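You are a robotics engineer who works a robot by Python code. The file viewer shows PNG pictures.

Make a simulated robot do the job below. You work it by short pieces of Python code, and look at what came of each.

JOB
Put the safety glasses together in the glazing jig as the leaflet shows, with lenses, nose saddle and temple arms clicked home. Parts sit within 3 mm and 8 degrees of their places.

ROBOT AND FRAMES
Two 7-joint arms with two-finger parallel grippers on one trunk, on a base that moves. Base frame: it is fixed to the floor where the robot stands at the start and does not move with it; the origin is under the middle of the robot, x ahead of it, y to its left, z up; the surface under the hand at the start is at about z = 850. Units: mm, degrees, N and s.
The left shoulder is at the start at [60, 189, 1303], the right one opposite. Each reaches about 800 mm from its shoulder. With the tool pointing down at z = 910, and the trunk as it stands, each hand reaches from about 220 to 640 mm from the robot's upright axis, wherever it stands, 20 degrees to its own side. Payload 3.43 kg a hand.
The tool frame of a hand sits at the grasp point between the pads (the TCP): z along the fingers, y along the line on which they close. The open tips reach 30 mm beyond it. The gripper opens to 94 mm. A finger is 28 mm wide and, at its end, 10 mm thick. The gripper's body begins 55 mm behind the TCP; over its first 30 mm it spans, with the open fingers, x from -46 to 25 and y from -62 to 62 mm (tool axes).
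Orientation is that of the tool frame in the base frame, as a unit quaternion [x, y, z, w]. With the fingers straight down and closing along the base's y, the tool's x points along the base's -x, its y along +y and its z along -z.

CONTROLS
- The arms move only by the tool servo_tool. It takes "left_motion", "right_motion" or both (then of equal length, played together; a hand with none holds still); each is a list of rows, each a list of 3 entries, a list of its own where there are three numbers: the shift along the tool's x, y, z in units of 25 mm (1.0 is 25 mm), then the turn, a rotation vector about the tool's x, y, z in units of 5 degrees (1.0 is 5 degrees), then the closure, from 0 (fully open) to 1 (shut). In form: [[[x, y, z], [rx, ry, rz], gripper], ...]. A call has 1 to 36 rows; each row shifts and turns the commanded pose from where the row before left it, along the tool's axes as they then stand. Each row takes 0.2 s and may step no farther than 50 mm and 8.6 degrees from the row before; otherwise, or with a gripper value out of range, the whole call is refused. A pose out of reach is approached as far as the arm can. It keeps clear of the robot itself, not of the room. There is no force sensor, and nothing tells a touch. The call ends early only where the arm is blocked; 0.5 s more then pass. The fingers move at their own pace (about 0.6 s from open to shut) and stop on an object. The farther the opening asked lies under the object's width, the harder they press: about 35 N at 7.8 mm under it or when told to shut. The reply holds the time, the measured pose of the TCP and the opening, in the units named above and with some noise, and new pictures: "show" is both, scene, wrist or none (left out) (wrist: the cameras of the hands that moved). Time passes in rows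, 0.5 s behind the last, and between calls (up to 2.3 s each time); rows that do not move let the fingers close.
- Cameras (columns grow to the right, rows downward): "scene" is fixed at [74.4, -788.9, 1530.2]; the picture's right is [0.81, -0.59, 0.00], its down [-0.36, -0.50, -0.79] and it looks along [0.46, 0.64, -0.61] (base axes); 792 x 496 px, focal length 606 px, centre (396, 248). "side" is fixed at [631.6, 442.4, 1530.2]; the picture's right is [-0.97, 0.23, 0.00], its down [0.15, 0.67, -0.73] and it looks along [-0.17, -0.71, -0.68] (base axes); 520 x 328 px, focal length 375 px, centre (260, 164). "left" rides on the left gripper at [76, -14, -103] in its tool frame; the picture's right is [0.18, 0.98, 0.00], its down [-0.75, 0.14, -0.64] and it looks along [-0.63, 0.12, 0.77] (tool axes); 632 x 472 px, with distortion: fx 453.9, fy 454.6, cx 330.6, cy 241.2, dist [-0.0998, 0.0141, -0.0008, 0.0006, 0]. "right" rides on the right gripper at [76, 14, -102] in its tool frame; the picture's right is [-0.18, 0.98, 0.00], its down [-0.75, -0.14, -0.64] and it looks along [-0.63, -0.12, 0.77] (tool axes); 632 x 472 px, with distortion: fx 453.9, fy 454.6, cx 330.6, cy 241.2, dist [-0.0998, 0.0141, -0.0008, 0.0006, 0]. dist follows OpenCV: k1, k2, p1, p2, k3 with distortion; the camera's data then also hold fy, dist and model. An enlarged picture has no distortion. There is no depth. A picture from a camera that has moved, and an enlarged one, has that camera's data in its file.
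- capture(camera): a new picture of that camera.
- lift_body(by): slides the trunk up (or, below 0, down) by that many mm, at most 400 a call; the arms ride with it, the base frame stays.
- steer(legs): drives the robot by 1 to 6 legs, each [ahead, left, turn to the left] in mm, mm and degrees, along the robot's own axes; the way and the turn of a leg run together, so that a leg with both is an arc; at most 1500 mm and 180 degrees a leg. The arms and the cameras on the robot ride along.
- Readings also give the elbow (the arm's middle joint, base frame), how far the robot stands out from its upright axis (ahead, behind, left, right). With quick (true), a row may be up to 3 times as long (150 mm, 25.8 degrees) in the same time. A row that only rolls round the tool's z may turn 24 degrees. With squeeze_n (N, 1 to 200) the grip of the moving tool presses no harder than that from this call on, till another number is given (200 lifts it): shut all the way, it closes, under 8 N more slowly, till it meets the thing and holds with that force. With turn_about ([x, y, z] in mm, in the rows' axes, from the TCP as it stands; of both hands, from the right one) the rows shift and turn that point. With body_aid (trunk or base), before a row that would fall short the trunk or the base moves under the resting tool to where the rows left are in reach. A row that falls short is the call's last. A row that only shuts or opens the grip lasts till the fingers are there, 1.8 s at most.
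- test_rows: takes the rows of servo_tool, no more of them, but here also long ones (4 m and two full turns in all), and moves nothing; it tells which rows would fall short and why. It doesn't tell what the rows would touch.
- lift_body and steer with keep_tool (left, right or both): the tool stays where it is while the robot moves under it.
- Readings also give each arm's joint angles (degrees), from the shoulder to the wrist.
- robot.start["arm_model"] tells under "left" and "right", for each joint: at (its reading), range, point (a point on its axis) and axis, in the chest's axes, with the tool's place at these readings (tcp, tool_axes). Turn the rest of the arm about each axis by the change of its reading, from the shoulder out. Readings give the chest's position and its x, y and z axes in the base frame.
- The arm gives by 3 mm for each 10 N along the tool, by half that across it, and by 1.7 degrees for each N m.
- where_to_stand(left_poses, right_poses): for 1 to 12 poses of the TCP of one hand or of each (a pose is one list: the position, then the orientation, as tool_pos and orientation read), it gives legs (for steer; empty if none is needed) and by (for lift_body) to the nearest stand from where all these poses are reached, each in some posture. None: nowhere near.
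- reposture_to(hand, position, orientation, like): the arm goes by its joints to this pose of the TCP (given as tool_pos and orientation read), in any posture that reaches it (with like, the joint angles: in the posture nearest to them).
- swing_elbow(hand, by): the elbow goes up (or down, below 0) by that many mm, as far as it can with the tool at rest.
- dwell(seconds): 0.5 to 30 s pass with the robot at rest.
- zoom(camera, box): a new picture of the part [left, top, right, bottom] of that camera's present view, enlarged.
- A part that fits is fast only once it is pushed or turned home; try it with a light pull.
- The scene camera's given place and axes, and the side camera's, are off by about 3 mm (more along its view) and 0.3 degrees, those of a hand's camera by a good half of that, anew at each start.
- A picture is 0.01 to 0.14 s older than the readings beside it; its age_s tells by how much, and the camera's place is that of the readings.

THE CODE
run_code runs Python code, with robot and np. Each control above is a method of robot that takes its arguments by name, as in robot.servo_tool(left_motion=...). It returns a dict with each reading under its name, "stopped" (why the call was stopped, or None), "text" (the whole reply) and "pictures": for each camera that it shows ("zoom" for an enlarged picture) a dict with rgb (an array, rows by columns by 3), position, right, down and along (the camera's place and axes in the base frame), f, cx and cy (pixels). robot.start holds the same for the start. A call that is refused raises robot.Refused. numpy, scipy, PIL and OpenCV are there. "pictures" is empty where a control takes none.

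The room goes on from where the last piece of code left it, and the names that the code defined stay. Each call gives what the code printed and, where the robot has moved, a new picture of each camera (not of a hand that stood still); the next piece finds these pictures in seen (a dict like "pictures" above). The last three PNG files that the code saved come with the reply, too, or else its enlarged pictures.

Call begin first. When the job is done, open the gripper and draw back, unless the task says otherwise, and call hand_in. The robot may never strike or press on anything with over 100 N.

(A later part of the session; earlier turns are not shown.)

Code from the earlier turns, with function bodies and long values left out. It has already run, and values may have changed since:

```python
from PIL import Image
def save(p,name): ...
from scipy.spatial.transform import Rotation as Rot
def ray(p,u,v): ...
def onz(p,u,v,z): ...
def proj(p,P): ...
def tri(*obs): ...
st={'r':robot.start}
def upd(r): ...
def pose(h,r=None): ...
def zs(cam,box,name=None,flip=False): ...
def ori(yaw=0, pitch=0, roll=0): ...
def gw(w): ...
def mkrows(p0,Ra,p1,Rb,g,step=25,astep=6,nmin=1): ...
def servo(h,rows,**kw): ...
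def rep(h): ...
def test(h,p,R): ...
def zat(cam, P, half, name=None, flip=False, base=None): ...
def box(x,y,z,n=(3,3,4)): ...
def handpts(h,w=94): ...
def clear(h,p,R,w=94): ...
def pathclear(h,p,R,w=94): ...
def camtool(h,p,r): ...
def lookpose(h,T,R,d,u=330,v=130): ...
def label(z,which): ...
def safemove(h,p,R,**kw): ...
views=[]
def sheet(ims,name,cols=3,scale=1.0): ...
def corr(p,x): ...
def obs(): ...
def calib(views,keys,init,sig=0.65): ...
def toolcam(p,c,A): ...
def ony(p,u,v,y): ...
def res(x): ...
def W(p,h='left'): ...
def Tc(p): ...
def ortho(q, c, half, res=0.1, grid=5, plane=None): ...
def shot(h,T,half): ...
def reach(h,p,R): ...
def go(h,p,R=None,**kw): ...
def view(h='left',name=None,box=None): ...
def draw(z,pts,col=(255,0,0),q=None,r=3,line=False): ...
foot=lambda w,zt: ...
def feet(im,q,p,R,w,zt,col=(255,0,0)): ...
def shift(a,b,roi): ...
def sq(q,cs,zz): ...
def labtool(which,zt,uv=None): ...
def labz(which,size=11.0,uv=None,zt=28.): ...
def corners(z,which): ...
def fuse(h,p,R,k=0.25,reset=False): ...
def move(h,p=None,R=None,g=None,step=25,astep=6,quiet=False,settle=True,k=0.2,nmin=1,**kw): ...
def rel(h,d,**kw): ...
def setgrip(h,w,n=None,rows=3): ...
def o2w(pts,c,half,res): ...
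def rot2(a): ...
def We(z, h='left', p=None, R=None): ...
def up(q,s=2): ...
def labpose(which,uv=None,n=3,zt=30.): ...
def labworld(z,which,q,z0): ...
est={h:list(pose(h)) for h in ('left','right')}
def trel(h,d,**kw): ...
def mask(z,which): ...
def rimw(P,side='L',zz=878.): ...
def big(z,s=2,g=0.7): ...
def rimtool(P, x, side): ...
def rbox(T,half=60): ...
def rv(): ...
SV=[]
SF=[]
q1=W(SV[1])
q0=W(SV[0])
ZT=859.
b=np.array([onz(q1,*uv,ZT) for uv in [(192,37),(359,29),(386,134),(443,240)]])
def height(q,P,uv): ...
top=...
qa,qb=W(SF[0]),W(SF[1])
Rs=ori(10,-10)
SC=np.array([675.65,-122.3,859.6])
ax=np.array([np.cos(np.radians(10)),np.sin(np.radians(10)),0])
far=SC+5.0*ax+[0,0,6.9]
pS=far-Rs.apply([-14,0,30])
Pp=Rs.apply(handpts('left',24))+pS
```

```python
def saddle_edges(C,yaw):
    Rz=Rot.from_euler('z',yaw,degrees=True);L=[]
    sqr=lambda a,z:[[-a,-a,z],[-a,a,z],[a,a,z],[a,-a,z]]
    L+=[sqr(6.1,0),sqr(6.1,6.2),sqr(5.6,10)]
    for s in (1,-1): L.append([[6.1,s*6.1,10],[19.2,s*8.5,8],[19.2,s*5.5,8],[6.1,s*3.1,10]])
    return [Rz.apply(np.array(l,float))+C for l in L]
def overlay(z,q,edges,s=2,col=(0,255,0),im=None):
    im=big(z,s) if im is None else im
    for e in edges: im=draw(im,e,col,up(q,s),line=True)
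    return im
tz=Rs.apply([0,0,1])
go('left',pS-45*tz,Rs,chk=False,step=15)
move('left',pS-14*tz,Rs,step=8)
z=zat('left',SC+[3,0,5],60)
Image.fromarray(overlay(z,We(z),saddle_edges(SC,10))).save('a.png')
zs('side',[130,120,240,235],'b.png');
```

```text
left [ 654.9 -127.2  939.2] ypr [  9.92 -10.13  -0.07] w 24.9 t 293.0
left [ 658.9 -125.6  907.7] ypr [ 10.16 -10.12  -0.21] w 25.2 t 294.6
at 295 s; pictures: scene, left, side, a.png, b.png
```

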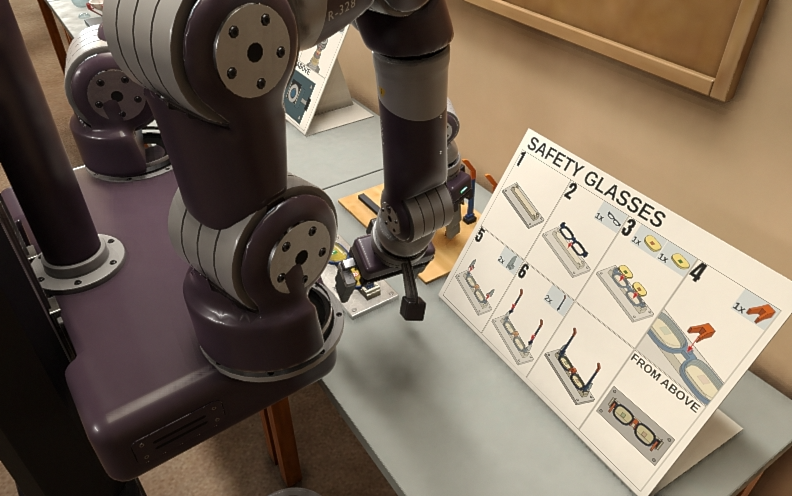

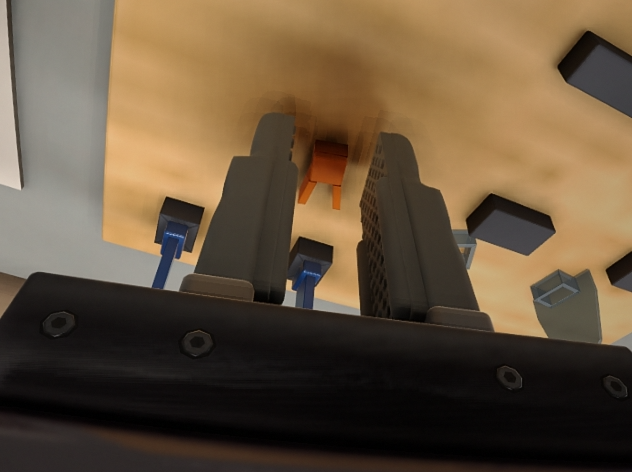

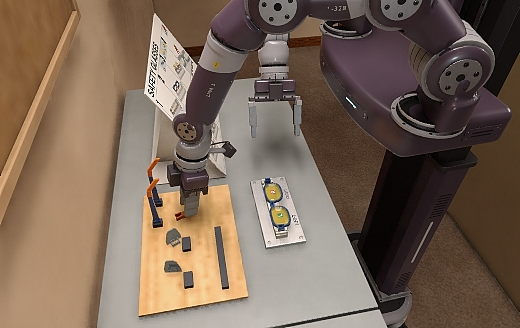

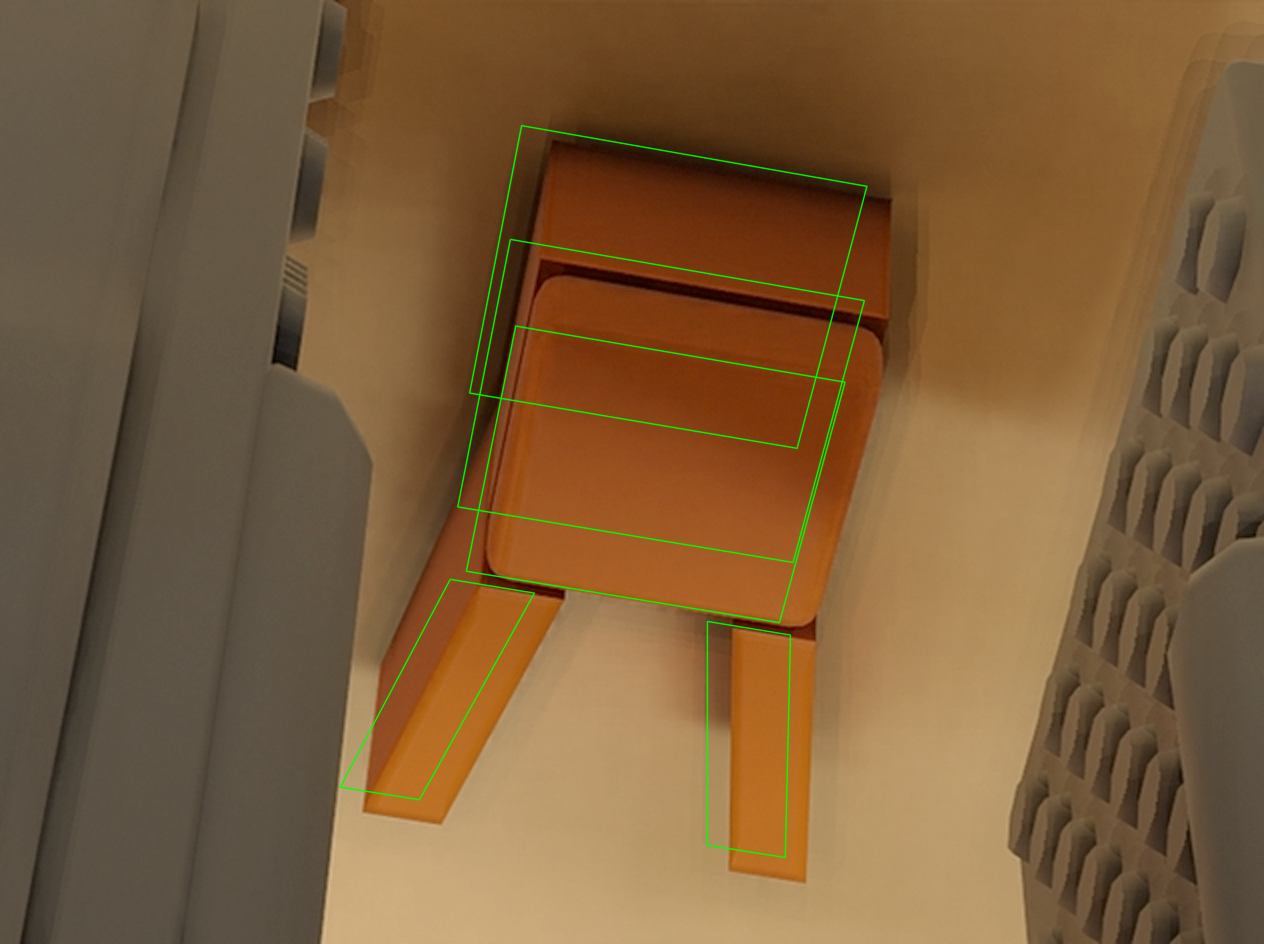

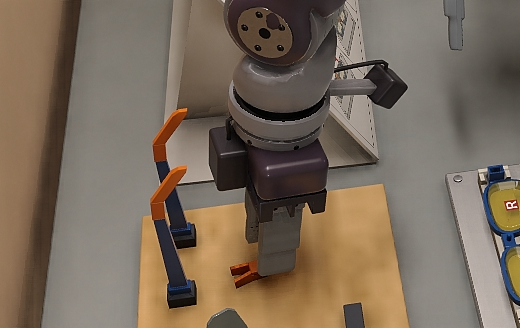

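```python
q=up(We(z));a_,b_=onz(q,552,141,859.6),onz(q,891,199,859.6);print(a_,b_,np.linalg.norm(a_-b_),np.degrees(np.arctan2(*(b_-a_)[[1,0]]))-90)
SC2=(a_+b_)/2+6.0*ax;print(SC2-SC)
pS2=pS+(SC2-SC)
move('left',pS2-5*tz,Rs,step=5,k=0)
move('left',pS2,Rs,step=3,k=0)
z0=zs('left',[325-70,195-52,325+70,195+52])
setgrip('left',0,20,5)
z1=zs('left',[325-70,195-52,325+70,195+52])
RS0=est['left'][1]
trel('left',[0,0,-20],step=5)
z2=zs('left',[325-70,195-52,325+70,195+52])
sheet([z0['rgb'],z1['rgb']],'b.png',2)
Image.fromarray(big(z2)).save('a.png')
```

```text
[ 670.932 -128.154  859.6  ] [ 668.786 -116.344  859.6  ] 12.002738160728162 10.298361990378453
[0.118 1.093 0.   ]
left [ 661.6 -124.2  898.5] ypr [ 9.92 -9.88 -0.28] w 25.2 t 295.6
left [ 661.7 -123.7  892.6] ypr [ 9.91 -9.77 -0.16] w 25.3 t 296.5
left [ 662.9 -123.2  894.1] ypr [  9.9  -10.03   0.05] w 11.5 t 298.6
left [ 657.8 -124.5  914.1] ypr [10.01 -9.79  0.06] w 11.4 t 299.9
at 300 s; pictures: scene, left, side, b.png, a.png
```

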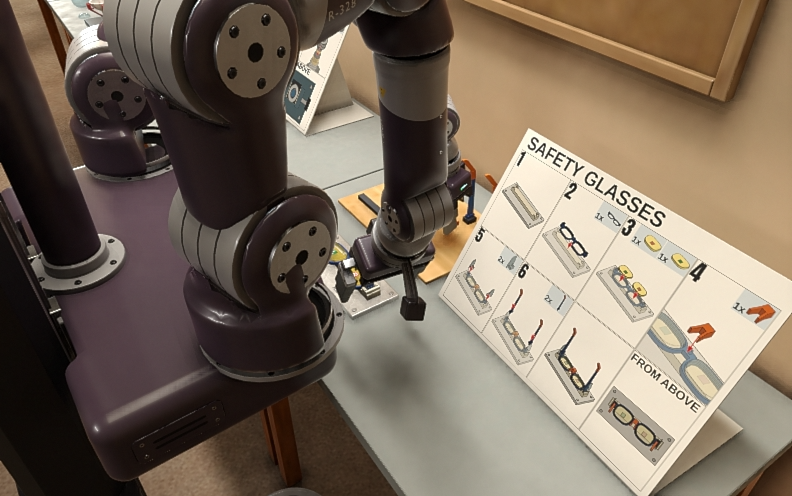

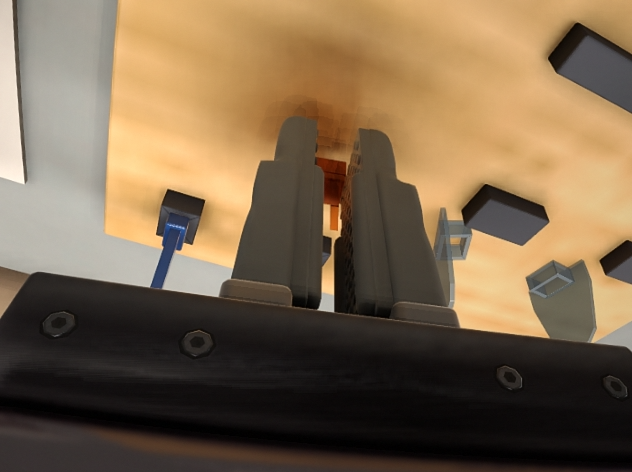

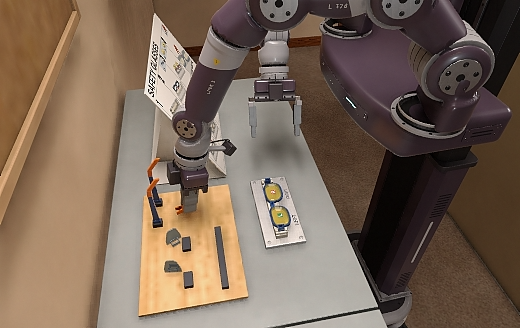

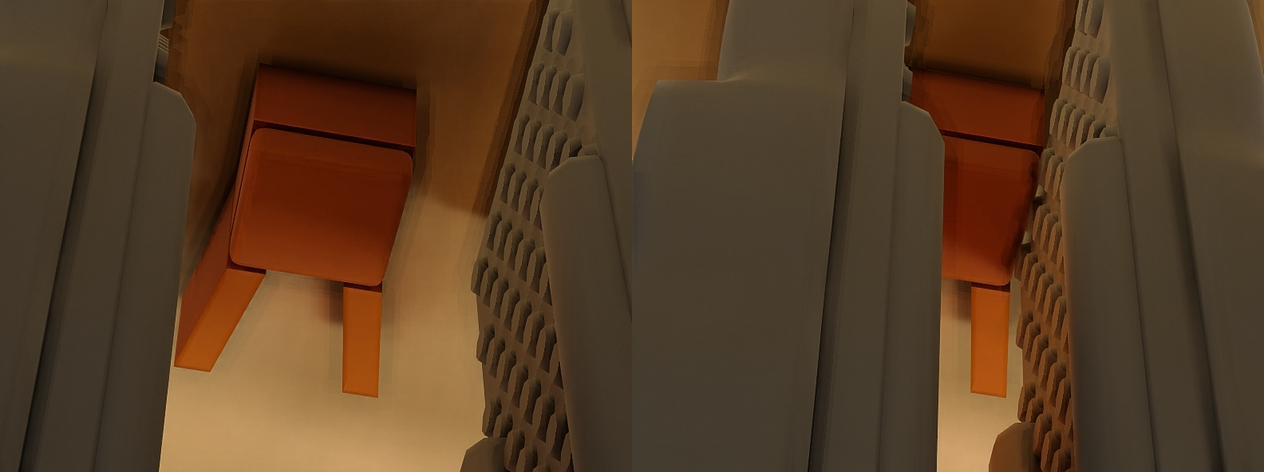

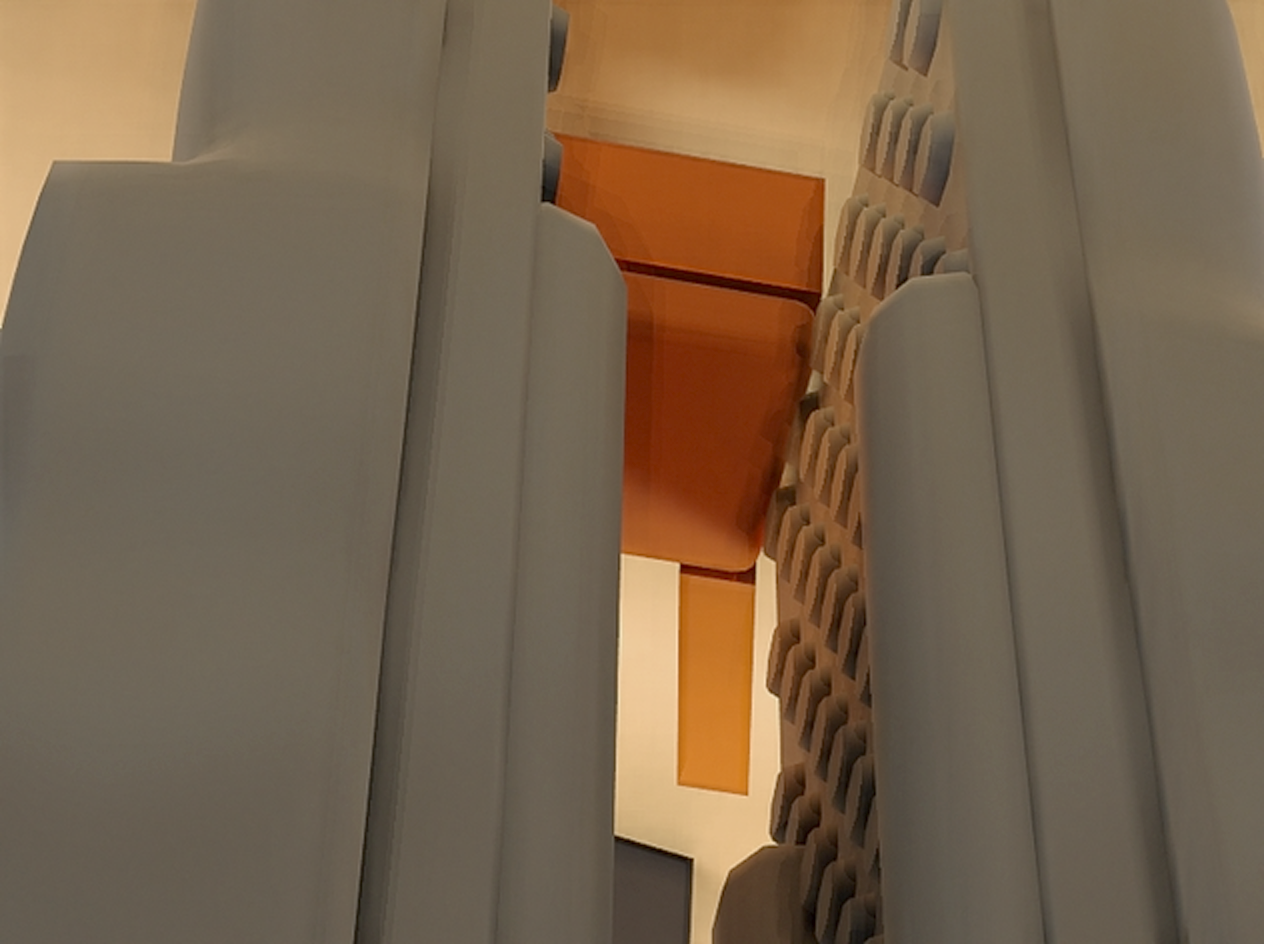

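```python
q=We(z0,p=pS2,R=RS0);a_,b_=onz(q,260,63,859.6),onz(q,416,89,859.6);print(a_,b_,np.linalg.norm(a_-b_))
q=up(We(z2,p=pS2,R=RS0));b2=onz(q,825,179,859.6);print(b2)
ay=np.array([-ax[1],ax[0],0])
Cs=b2+6.0*ax-6.0*ay;sT=RS0.inv().apply(Cs-pS2);print('saddle bottom centre in tool',sT)
trel('left',[0,0,-35],step=12)
go('left',[570,-90,955],ori(-30,-10),chk=False,step=20,astep=6)
print(st['r']['left_joint angles'])
go('left',[550,-80,955],ori(-110,-10),step=20,astep=6);print(st['r']['left_joint angles'])
Rp=ori(-182.2,-10)
PEG=np.array([476.0,-95.5,878.]);pP=PEG-Rp.apply(sT);print(pP,reach('left',pP+[0,0,35],Rp))
```

```text
[ 670.402 -127.923  859.6  ] [ 668.277 -116.15   859.6  ] 11.963810545486252
[ 668.408 -116.403  859.6  ]
saddle bottom centre in tool [-7.47   0.009 35.855]
left [ 652.8 -125.7  948.7] ypr [10.01 -9.79  0.06] w 11.4 t 300.9
left [570.2 -89.2 955.3] ypr [-30.03 -10.08   0.09] w 11.4 t 303.0
[-8.5, 18.3, 53.8, 89.5, 22.1, 9.6, -43.1]
left [551.2 -79.3 954.5] ypr [-110.36  -10.12    0.09] w 11.4 t 306.3
[-3.8, 12.6, 68.4, 72.0, 18.9, 31.2, -123.3]
[489.573 -96.012 912.013] (True, 'every row is in reach')
at 306 s; pictures: scene, left, side
```

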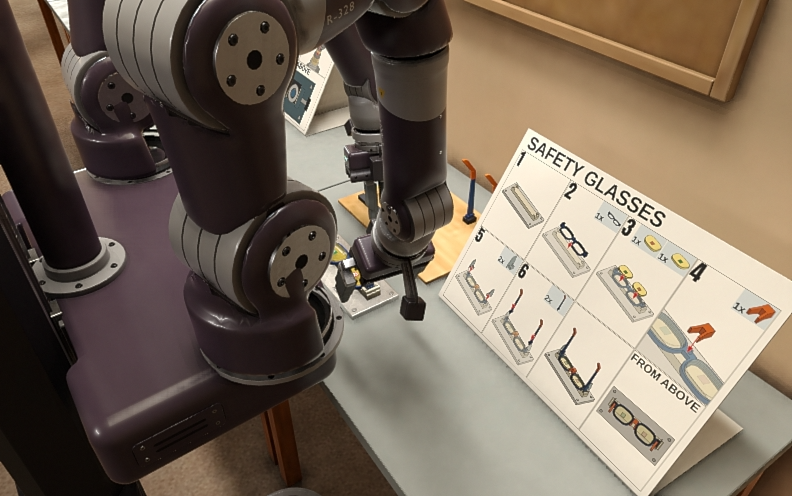

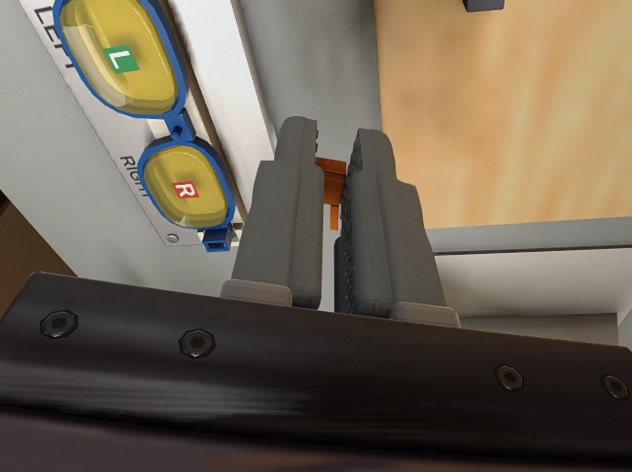

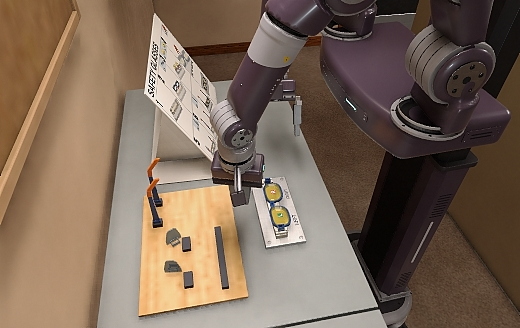

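```python
go('left',pP+[10,0,38],Rp,step=20,astep=6);print(st['r']['left_joint angles'])
go('left',pP+[0,0,22],Rp,step=8);print(st['r']['left_joint angles'])
z=zs('left',[330-80,140-60,330+80,140+60]);q=We(z)
def circ(C,r,n=16): a=np.linspace(0,2*np.pi,n,endpoint=False);return np.c_[C[0]+r*np.cos(a),C[1]+r*np.sin(a),np.full(n,C[2])]
Image.fromarray(overlay(z,q,[circ(PEG,2),circ(PEG+[0,0,6],1)])).save('a.png')
bxr=rbox([474,-96,888],55);Image.fromarray(rv()).save('b.png')
```

```text
left [499.6 -96.3 949.4] ypr [177.72 -10.1   -0.26] w 11.4 t 309.3
[-13.1, 9.6, 71.3, 74.9, 3.0, 34.2, -172.0]
left [488.5 -95.7 933.9] ypr [177.84 -10.22  -0.27] w 11.4 t 310.5
[-13.5, 9.4, 74.0, 74.6, 3.4, 32.0, -171.9]
at 310 s; pictures: scene, left, side, a.png, b.png
```

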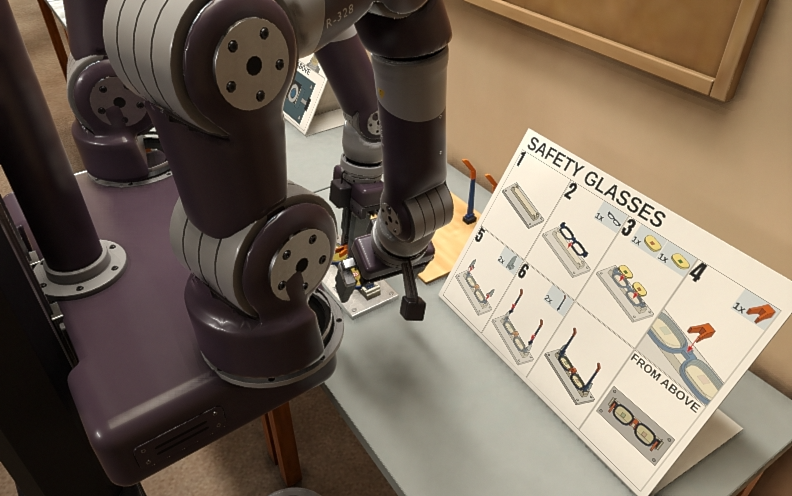

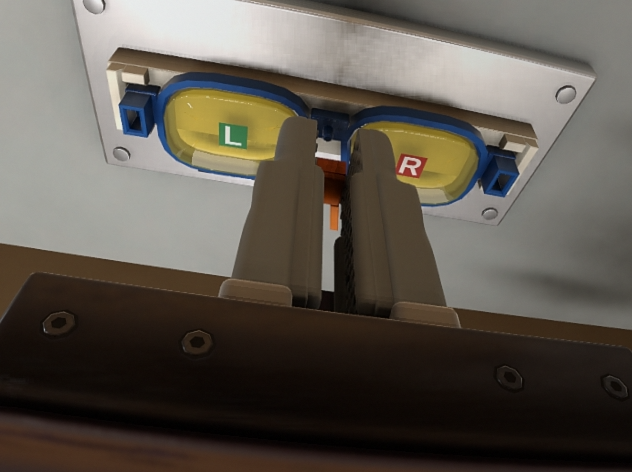

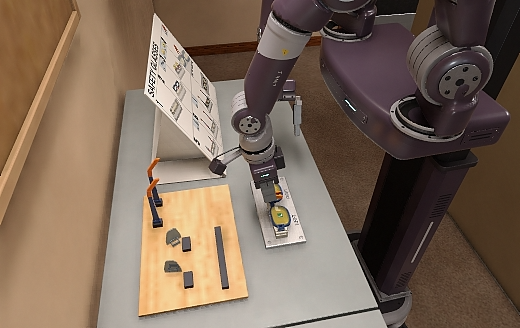

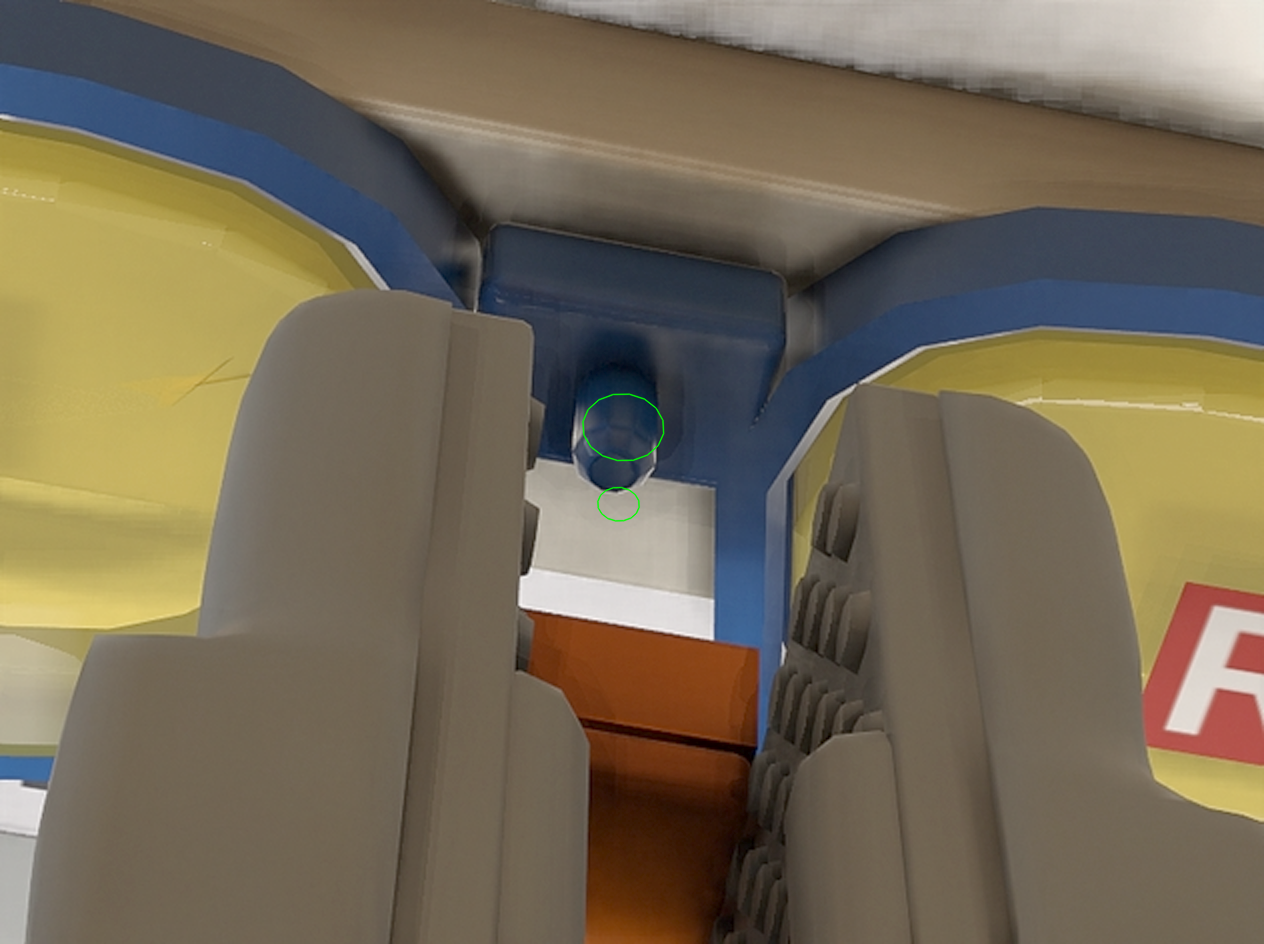

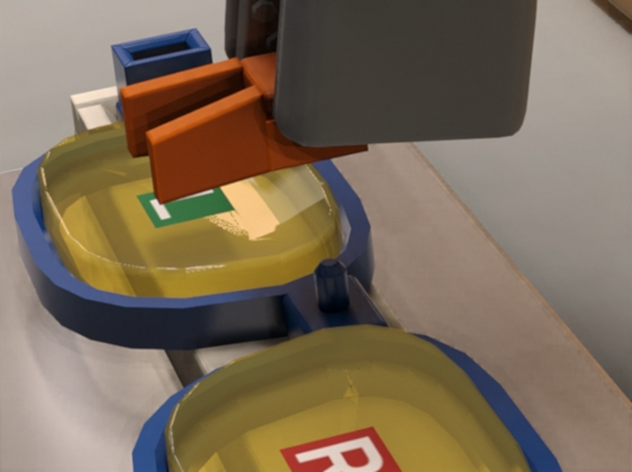

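```python
zr=zs('right',bxr);qr=W(zr,'right');ql=up(We(z))
F_=lambda u,v:(631-u,471-v)
Xp,e1=tri((ql,612,469),(qr,*F_(331,263)));Xc,e2=tri((ql,757,650),(qr,*F_(367,151)));print(Xp,e1,Xc,e2)
axj=np.array([np.cos(np.radians(-2.2)),np.sin(np.radians(-2.2)),0]);ayj=np.array([-axj[1],axj[0],0])
Cb=Xc-6*axj+6*ayj;print('saddle centre',Cb,'peg-saddle',Xp-Cb,'predicted',est['left'][0]+est['left'][1].apply(sT))
for w,uv in (('L',(233,135)),('R',(411,166))):
    zz=zs('left',[uv[0]-53,uv[1]-40,uv[0]+53,uv[1]+40]);c,P,Rr=labworld(zz,w,We(zz),879);print(w,P,Rr.apply([0,0,1]),Rr.apply([1,0,0]))
print(onz(ql,612,469,884),onz(ql,612,469,883))
```

```text
[476.334 -94.812 882.534] [0.48, 0.48] [ 480.463 -101.355  899.421] [0.56, 0.56]
saddle centre [474.698 -95.129 899.421] peg-saddle [  1.636   0.317 -16.887] predicted [475.761 -95.405 899.988]
L [468.901 -59.099 878.409] [0.    0.001 1.   ] [ 1.    -0.023 -0.   ]
R [ 458.96  -133.321  869.537] [0.083 0.057 0.995] [ 0.997  0.005 -0.083]
[477.973 -94.926 884.   ] [477.214 -94.994 883.   ]
at 310 s; pictures: 780_zoom.png, 781_zoom.png, 782_zoom.png
```

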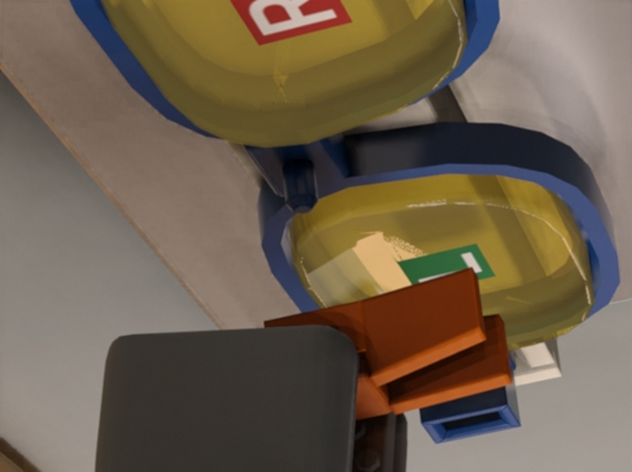

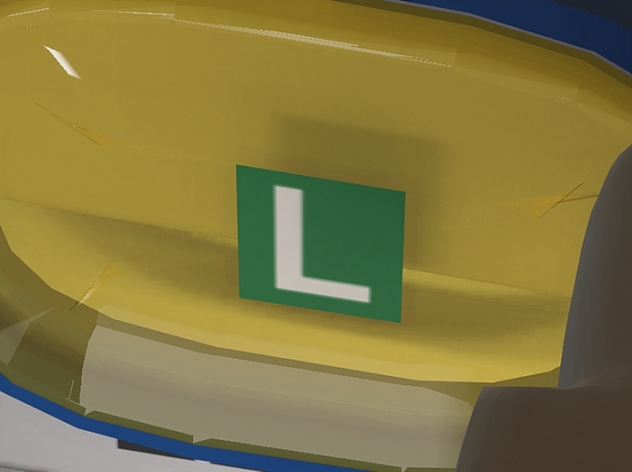

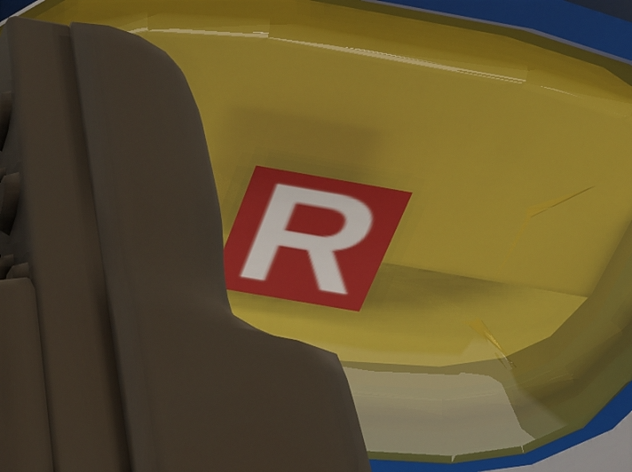

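```python
rel('left',[1.55,0.35,-13.5],step=5)
z=zs('left',[330-60,150-45,330+60,150+45]);zr=zs('right',rbox([474,-96,884],53))
sheet([big(z,1.5),big({'rgb':zr['rgb'][::-1,::-1]},1.5)],'a.png',2)
```

```text
left [490.9 -95.6 920.6] ypr [177.84 -10.1   -0.27] w 11.4 t 311.7
at 312 s; pictures: scene, left, side, a.png
```

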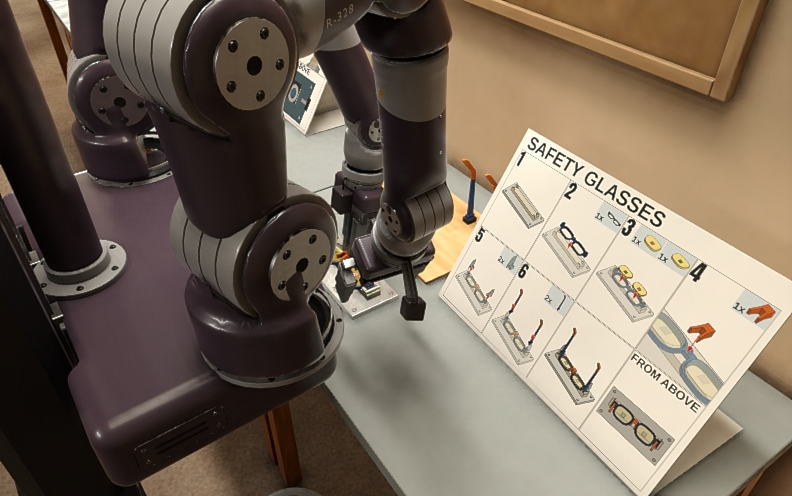

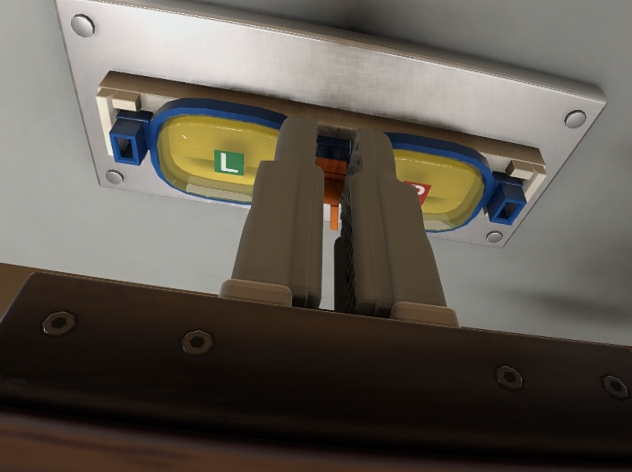

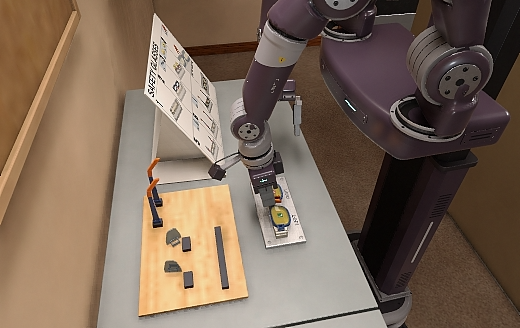

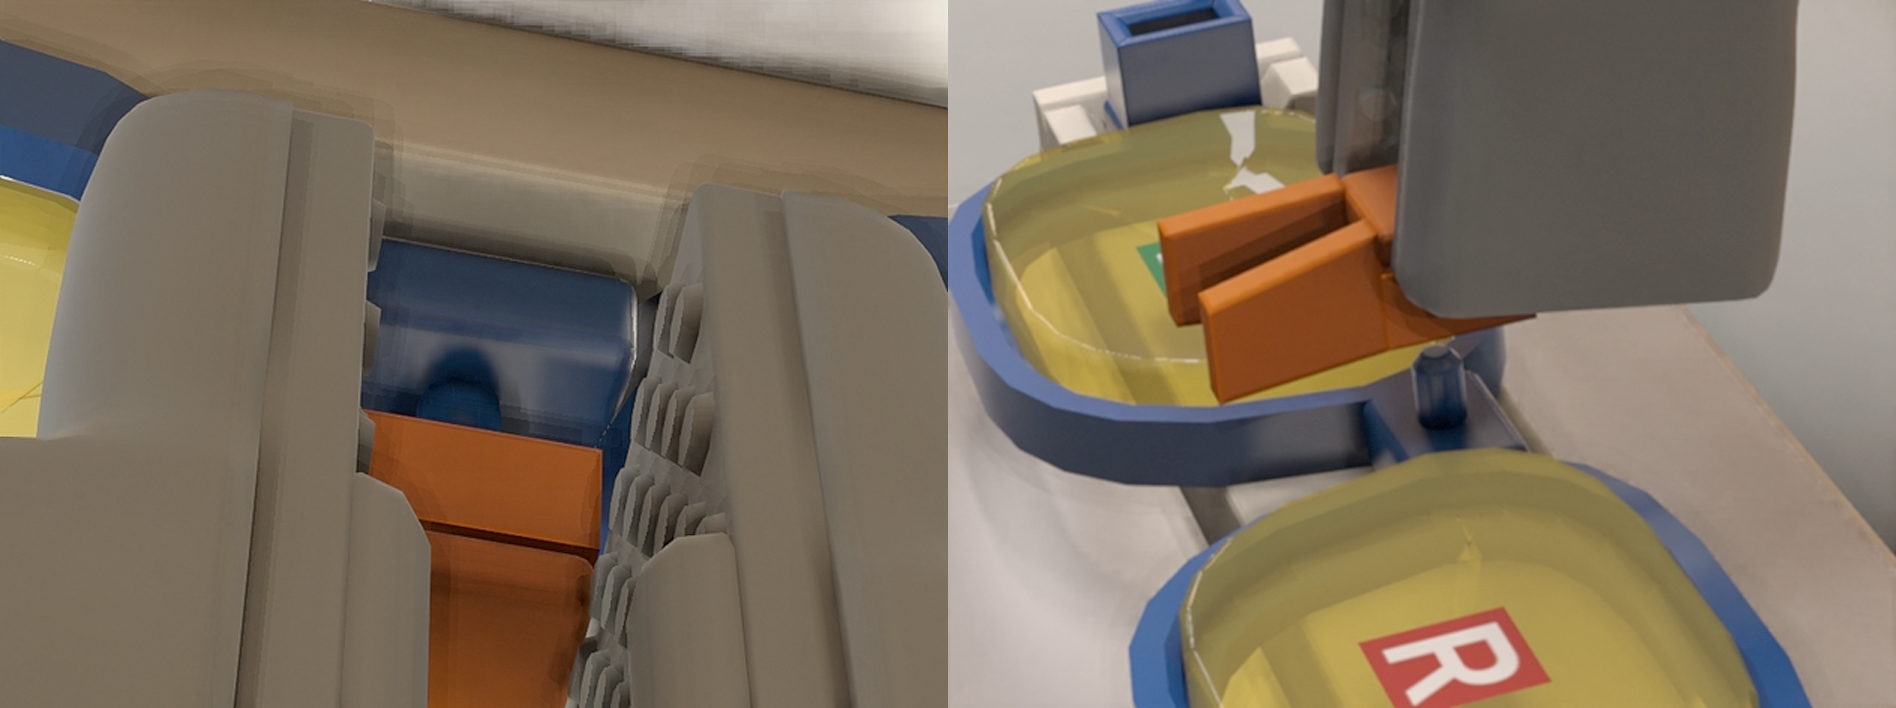

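```python
ql=up(We(z),1.5);qr=up(W(zr,'right'),1.5);G_=lambda u,v:(947-u,707-v)
Xc,e=tri((ql,602,451),(qr,*G_(587,317)));Cb=Xc-6*axj+6*ayj;print(Cb,e)
pl=onz(ql,458,414,877);cl=onz(ql,602,451,(est['left'][0]+est['left'][1].apply(sT))[2])-6*axj+6*ayj;print('left cam: peg',pl,'saddle',cl)
dy=pl[1]-cl[1]
c1=ony(qr,*G_(587,317),Xc[1]);c0=ony(qr,*G_(440,345),Xc[1]+0.46);pg=ony(qr,*G_(489,352),Cb[1]+dy);print(c0,c1,(c0+c1)/2+6*ayj,pg)
```

```text
[476.86  -94.751 886.685] [0.62, 0.62]
left cam: peg [476.286 -95.515 877.   ] saddle [477.394 -95.044 886.488]
[ 470.204 -100.517  887.662] [ 482.094 -100.977  887.169] [476.379 -94.752 887.416] [475.566 -95.222 883.173]
at 312 s; pictures: none, as the robot has not moved
```

```python
bxr=rbox([474,-96,884],53);bxl=[330-60,150-45,330+60,150+45]
def two(name='a.png'):
    global z,zr
    z=zs('left',bxl);zr=zs('right',bxr)
    return [big(z,1.5),big({'rgb':zr['rgb'][::-1,::-1]},1.5)]
rel('left',[-0.85,-0.45,-2]);ims=two();sheet(ims,'a.png',2)
```

```text
left [490.  -96.2 920.3] ypr [177.84 -10.22  -0.27] w 11.4 t 312.2
at 312 s; pictures: scene, side, a.png
```

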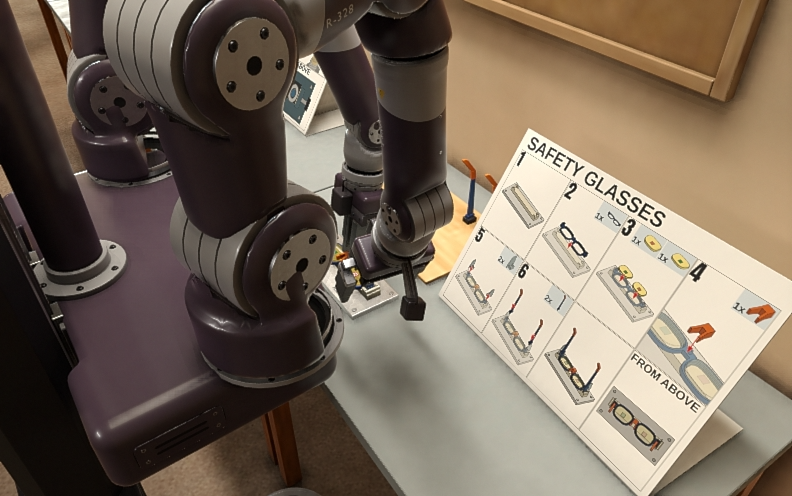

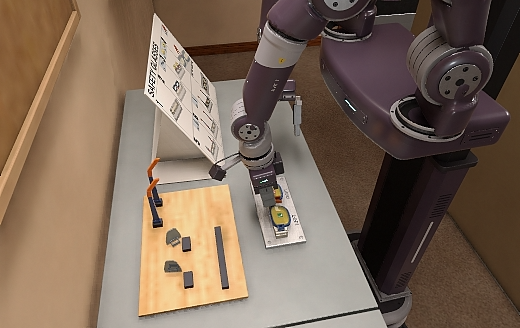

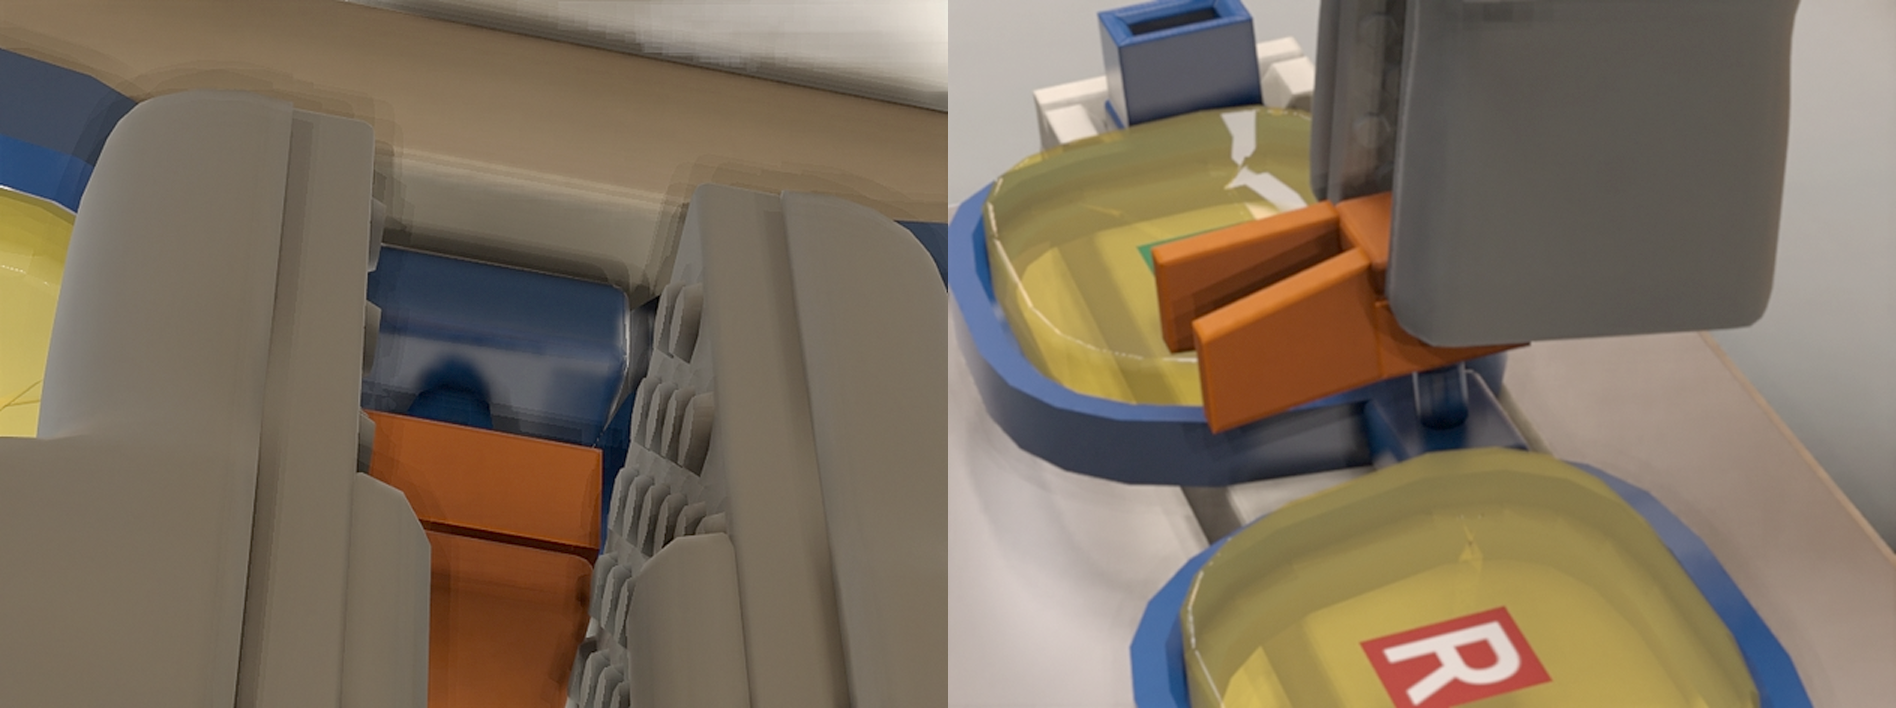

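```python
refL,refR=z['rgb'],zr['rgb'][::-1,::-1].copy();ims=[]
for i,d in enumerate(([-0.25,0,-2],[0,0,-2],[0,0,-2],[0,0,-1.7])):
    rel('left',d);im=two();R_=zr['rgb'][::-1,::-1].copy()
    print('  z',est['left'][0][2],'slip',shift(refL,z['rgb'],(295,280,410,400)),'leg',shift(refR,R_,(150,150,260,270)),'finger',shift(refR,R_,(470,170,570,240)),'frame',shift(refR,R_,(90,0,215,70)))
    if i in (1,3): ims+=im
sheet(ims,'a.png',2,0.8)
```

```text
left [490.5 -95.4 917.3] ypr [177.84 -10.22  -0.27] w 11.4 t 312.6
  z 916.4905264824234 slip [-0.03  0.05  0.99] leg [-0.12 15.2   0.92] finger [-1.93 16.14  1.  ] frame [0. 0. 1.]
left [490.2 -96.4 913.9] ypr [177.84 -10.22  -0.27] w 11.4 t 313.2
  z 914.4905264824234 slip [0.02 0.15 0.95] leg [ 3.3  32.21  0.8 ] finger [-2.34 34.04  1.  ] frame [-1.    0.    0.99]
left [490.4 -96.3 912.8] ypr [177.84 -10.22  -0.27] w 11.4 t 313.7
  z 912.4905264824234 slip [-0.71 -0.02  0.93] leg [10.85 42.91  0.77] finger [ 1.85 46.06  0.99] frame [-0.7   0.5   0.99]
left [491.1 -96.1 912.2] ypr [177.83 -10.22  -0.15] w 11.4 t 314.2
  z 910.7905264824234 slip [-0.04  0.02  0.96] leg [11.92 58.    0.75] finger [ 4.93 59.93  0.99] frame [2.   0.   0.99]
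at 314 s; pictures: scene, left, side, a.png
```

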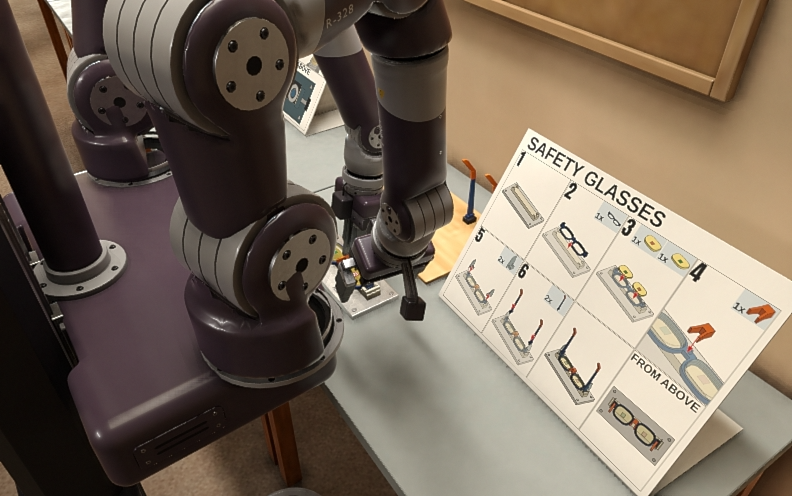

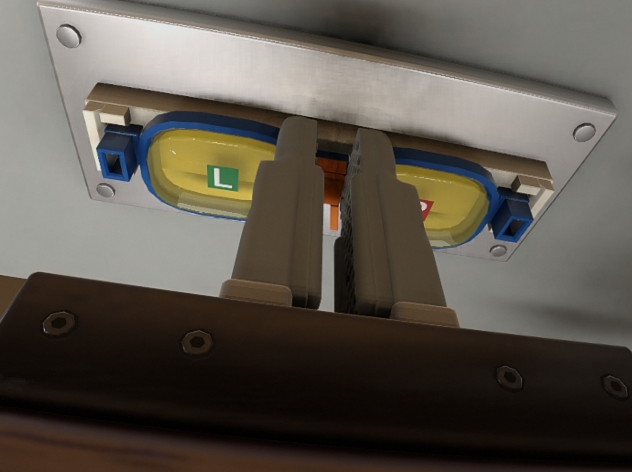

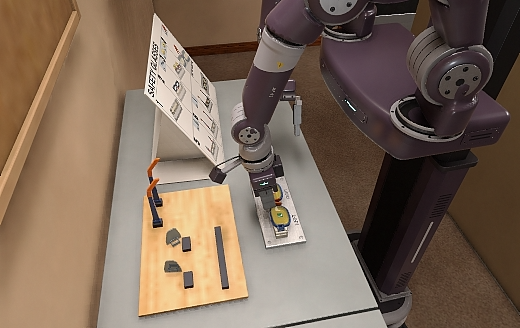

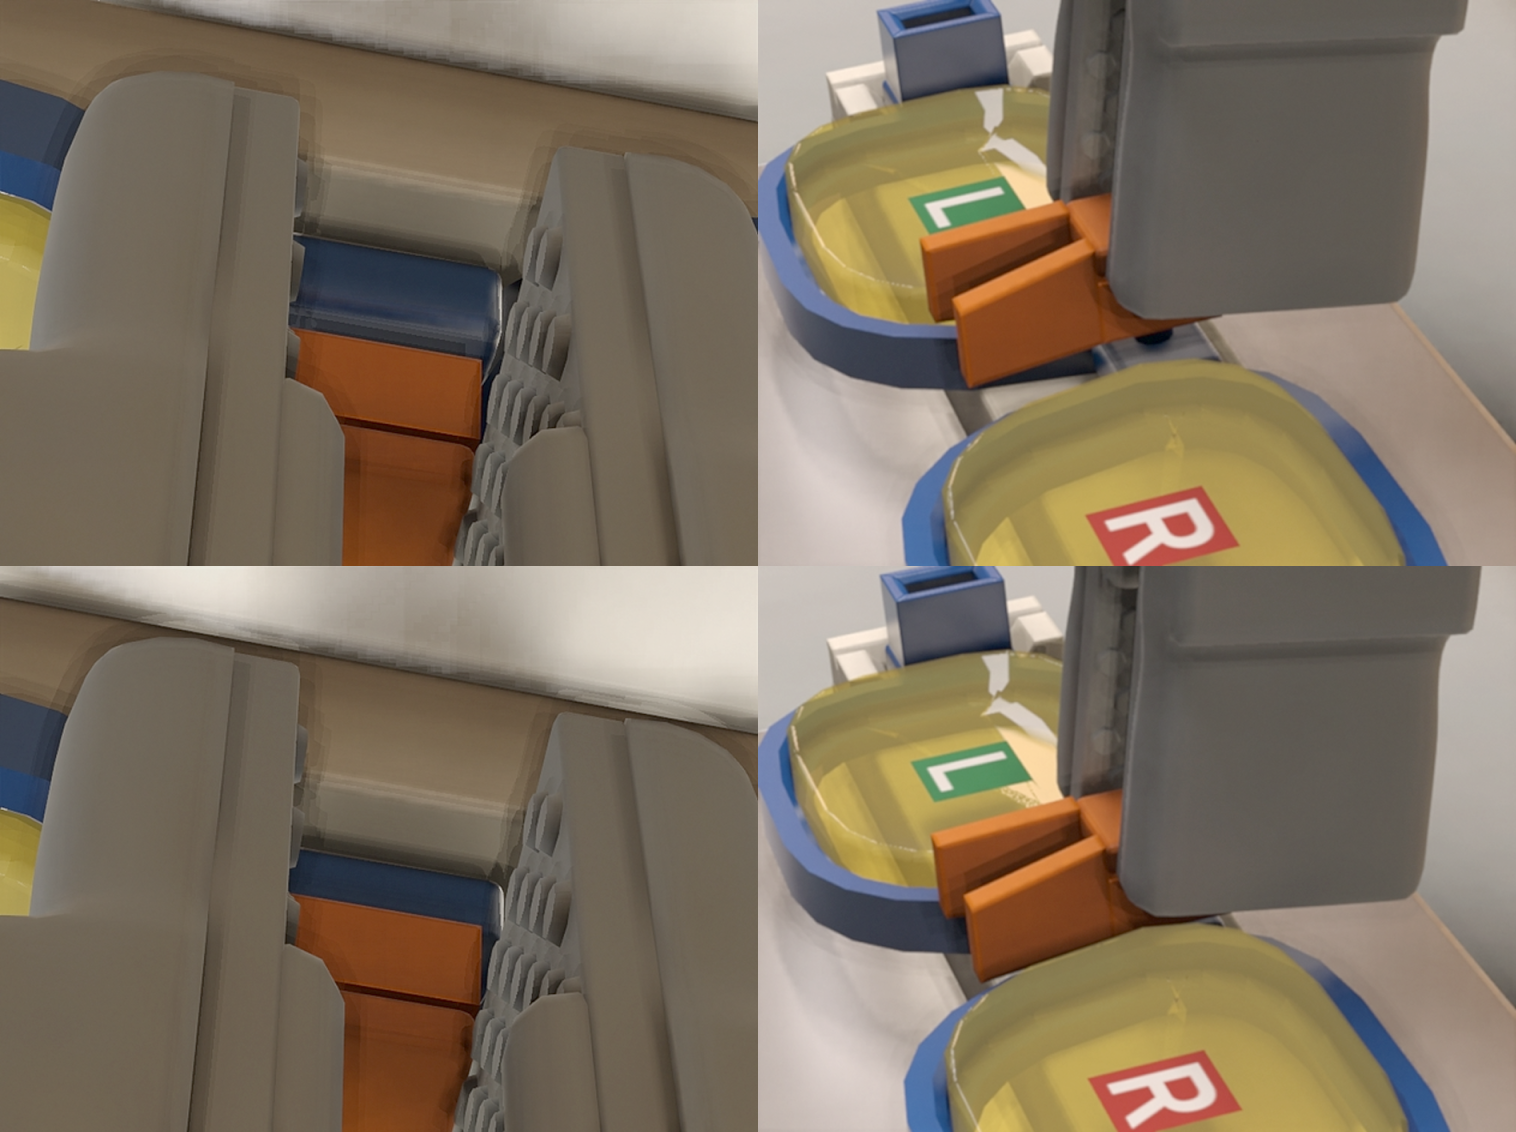

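```python
ims=[]
for i,d in enumerate(([0,0,-1.5],[0,0,-1.5],[0,0,-1.5])):
    rel('left',d);im=two();R_=zr['rgb'][::-1,::-1].copy()
    print('  z',est['left'][0][2],'slip',shift(refL,z['rgb'],(295,280,410,400)),'leg',shift(refR,R_,(175,175,250,250)),'finger',shift(refR,R_,(470,170,570,240)),'frame',shift(refR,R_,(90,5,215,70)))
sheet(im,'a.png',2,0.8)
```

```text
deviation left [ 1.2 -0.2  2.9] [ 0.21 -0.06 -0.03]
left [491.  -96.2 912.2] ypr [177.84 -10.1   -0.27] w 11.4 t 314.7
  z 909.2905264824234 slip [-0.08  0.07  0.96] leg [ 7.15 62.07  0.99] finger [ 7.52 60.13  0.99] frame [ 3.92 -0.09  0.99]
  deviation left [ 1.2 -0.1  4.4] [ 0.09 -0.17 -0.02]
left [491.  -96.1 912.2] ypr [177.83 -10.22  -0.15] w 11.4 t 315.2
  z 907.7905264824234 slip [-0.06  0.07  0.96] leg [14.01 59.    0.99] finger [10.12 59.48  0.99] frame [ 6.18 -0.23  0.99]
  deviation left [ 1.3 -0.2  5.8] [ 0.2  -0.29 -0.14]
left [491.1 -96.2 912.1] ypr [177.95 -10.33  -0.28] w 11.4 t 315.9
  z 906.2905264824234 slip [-0.07  0.08  0.96] leg [17.83 56.93  0.99] finger [11.84 58.52  0.99] frame [ 7.92 -1.16  0.99]
at 316 s; pictures: scene, side, a.png
```

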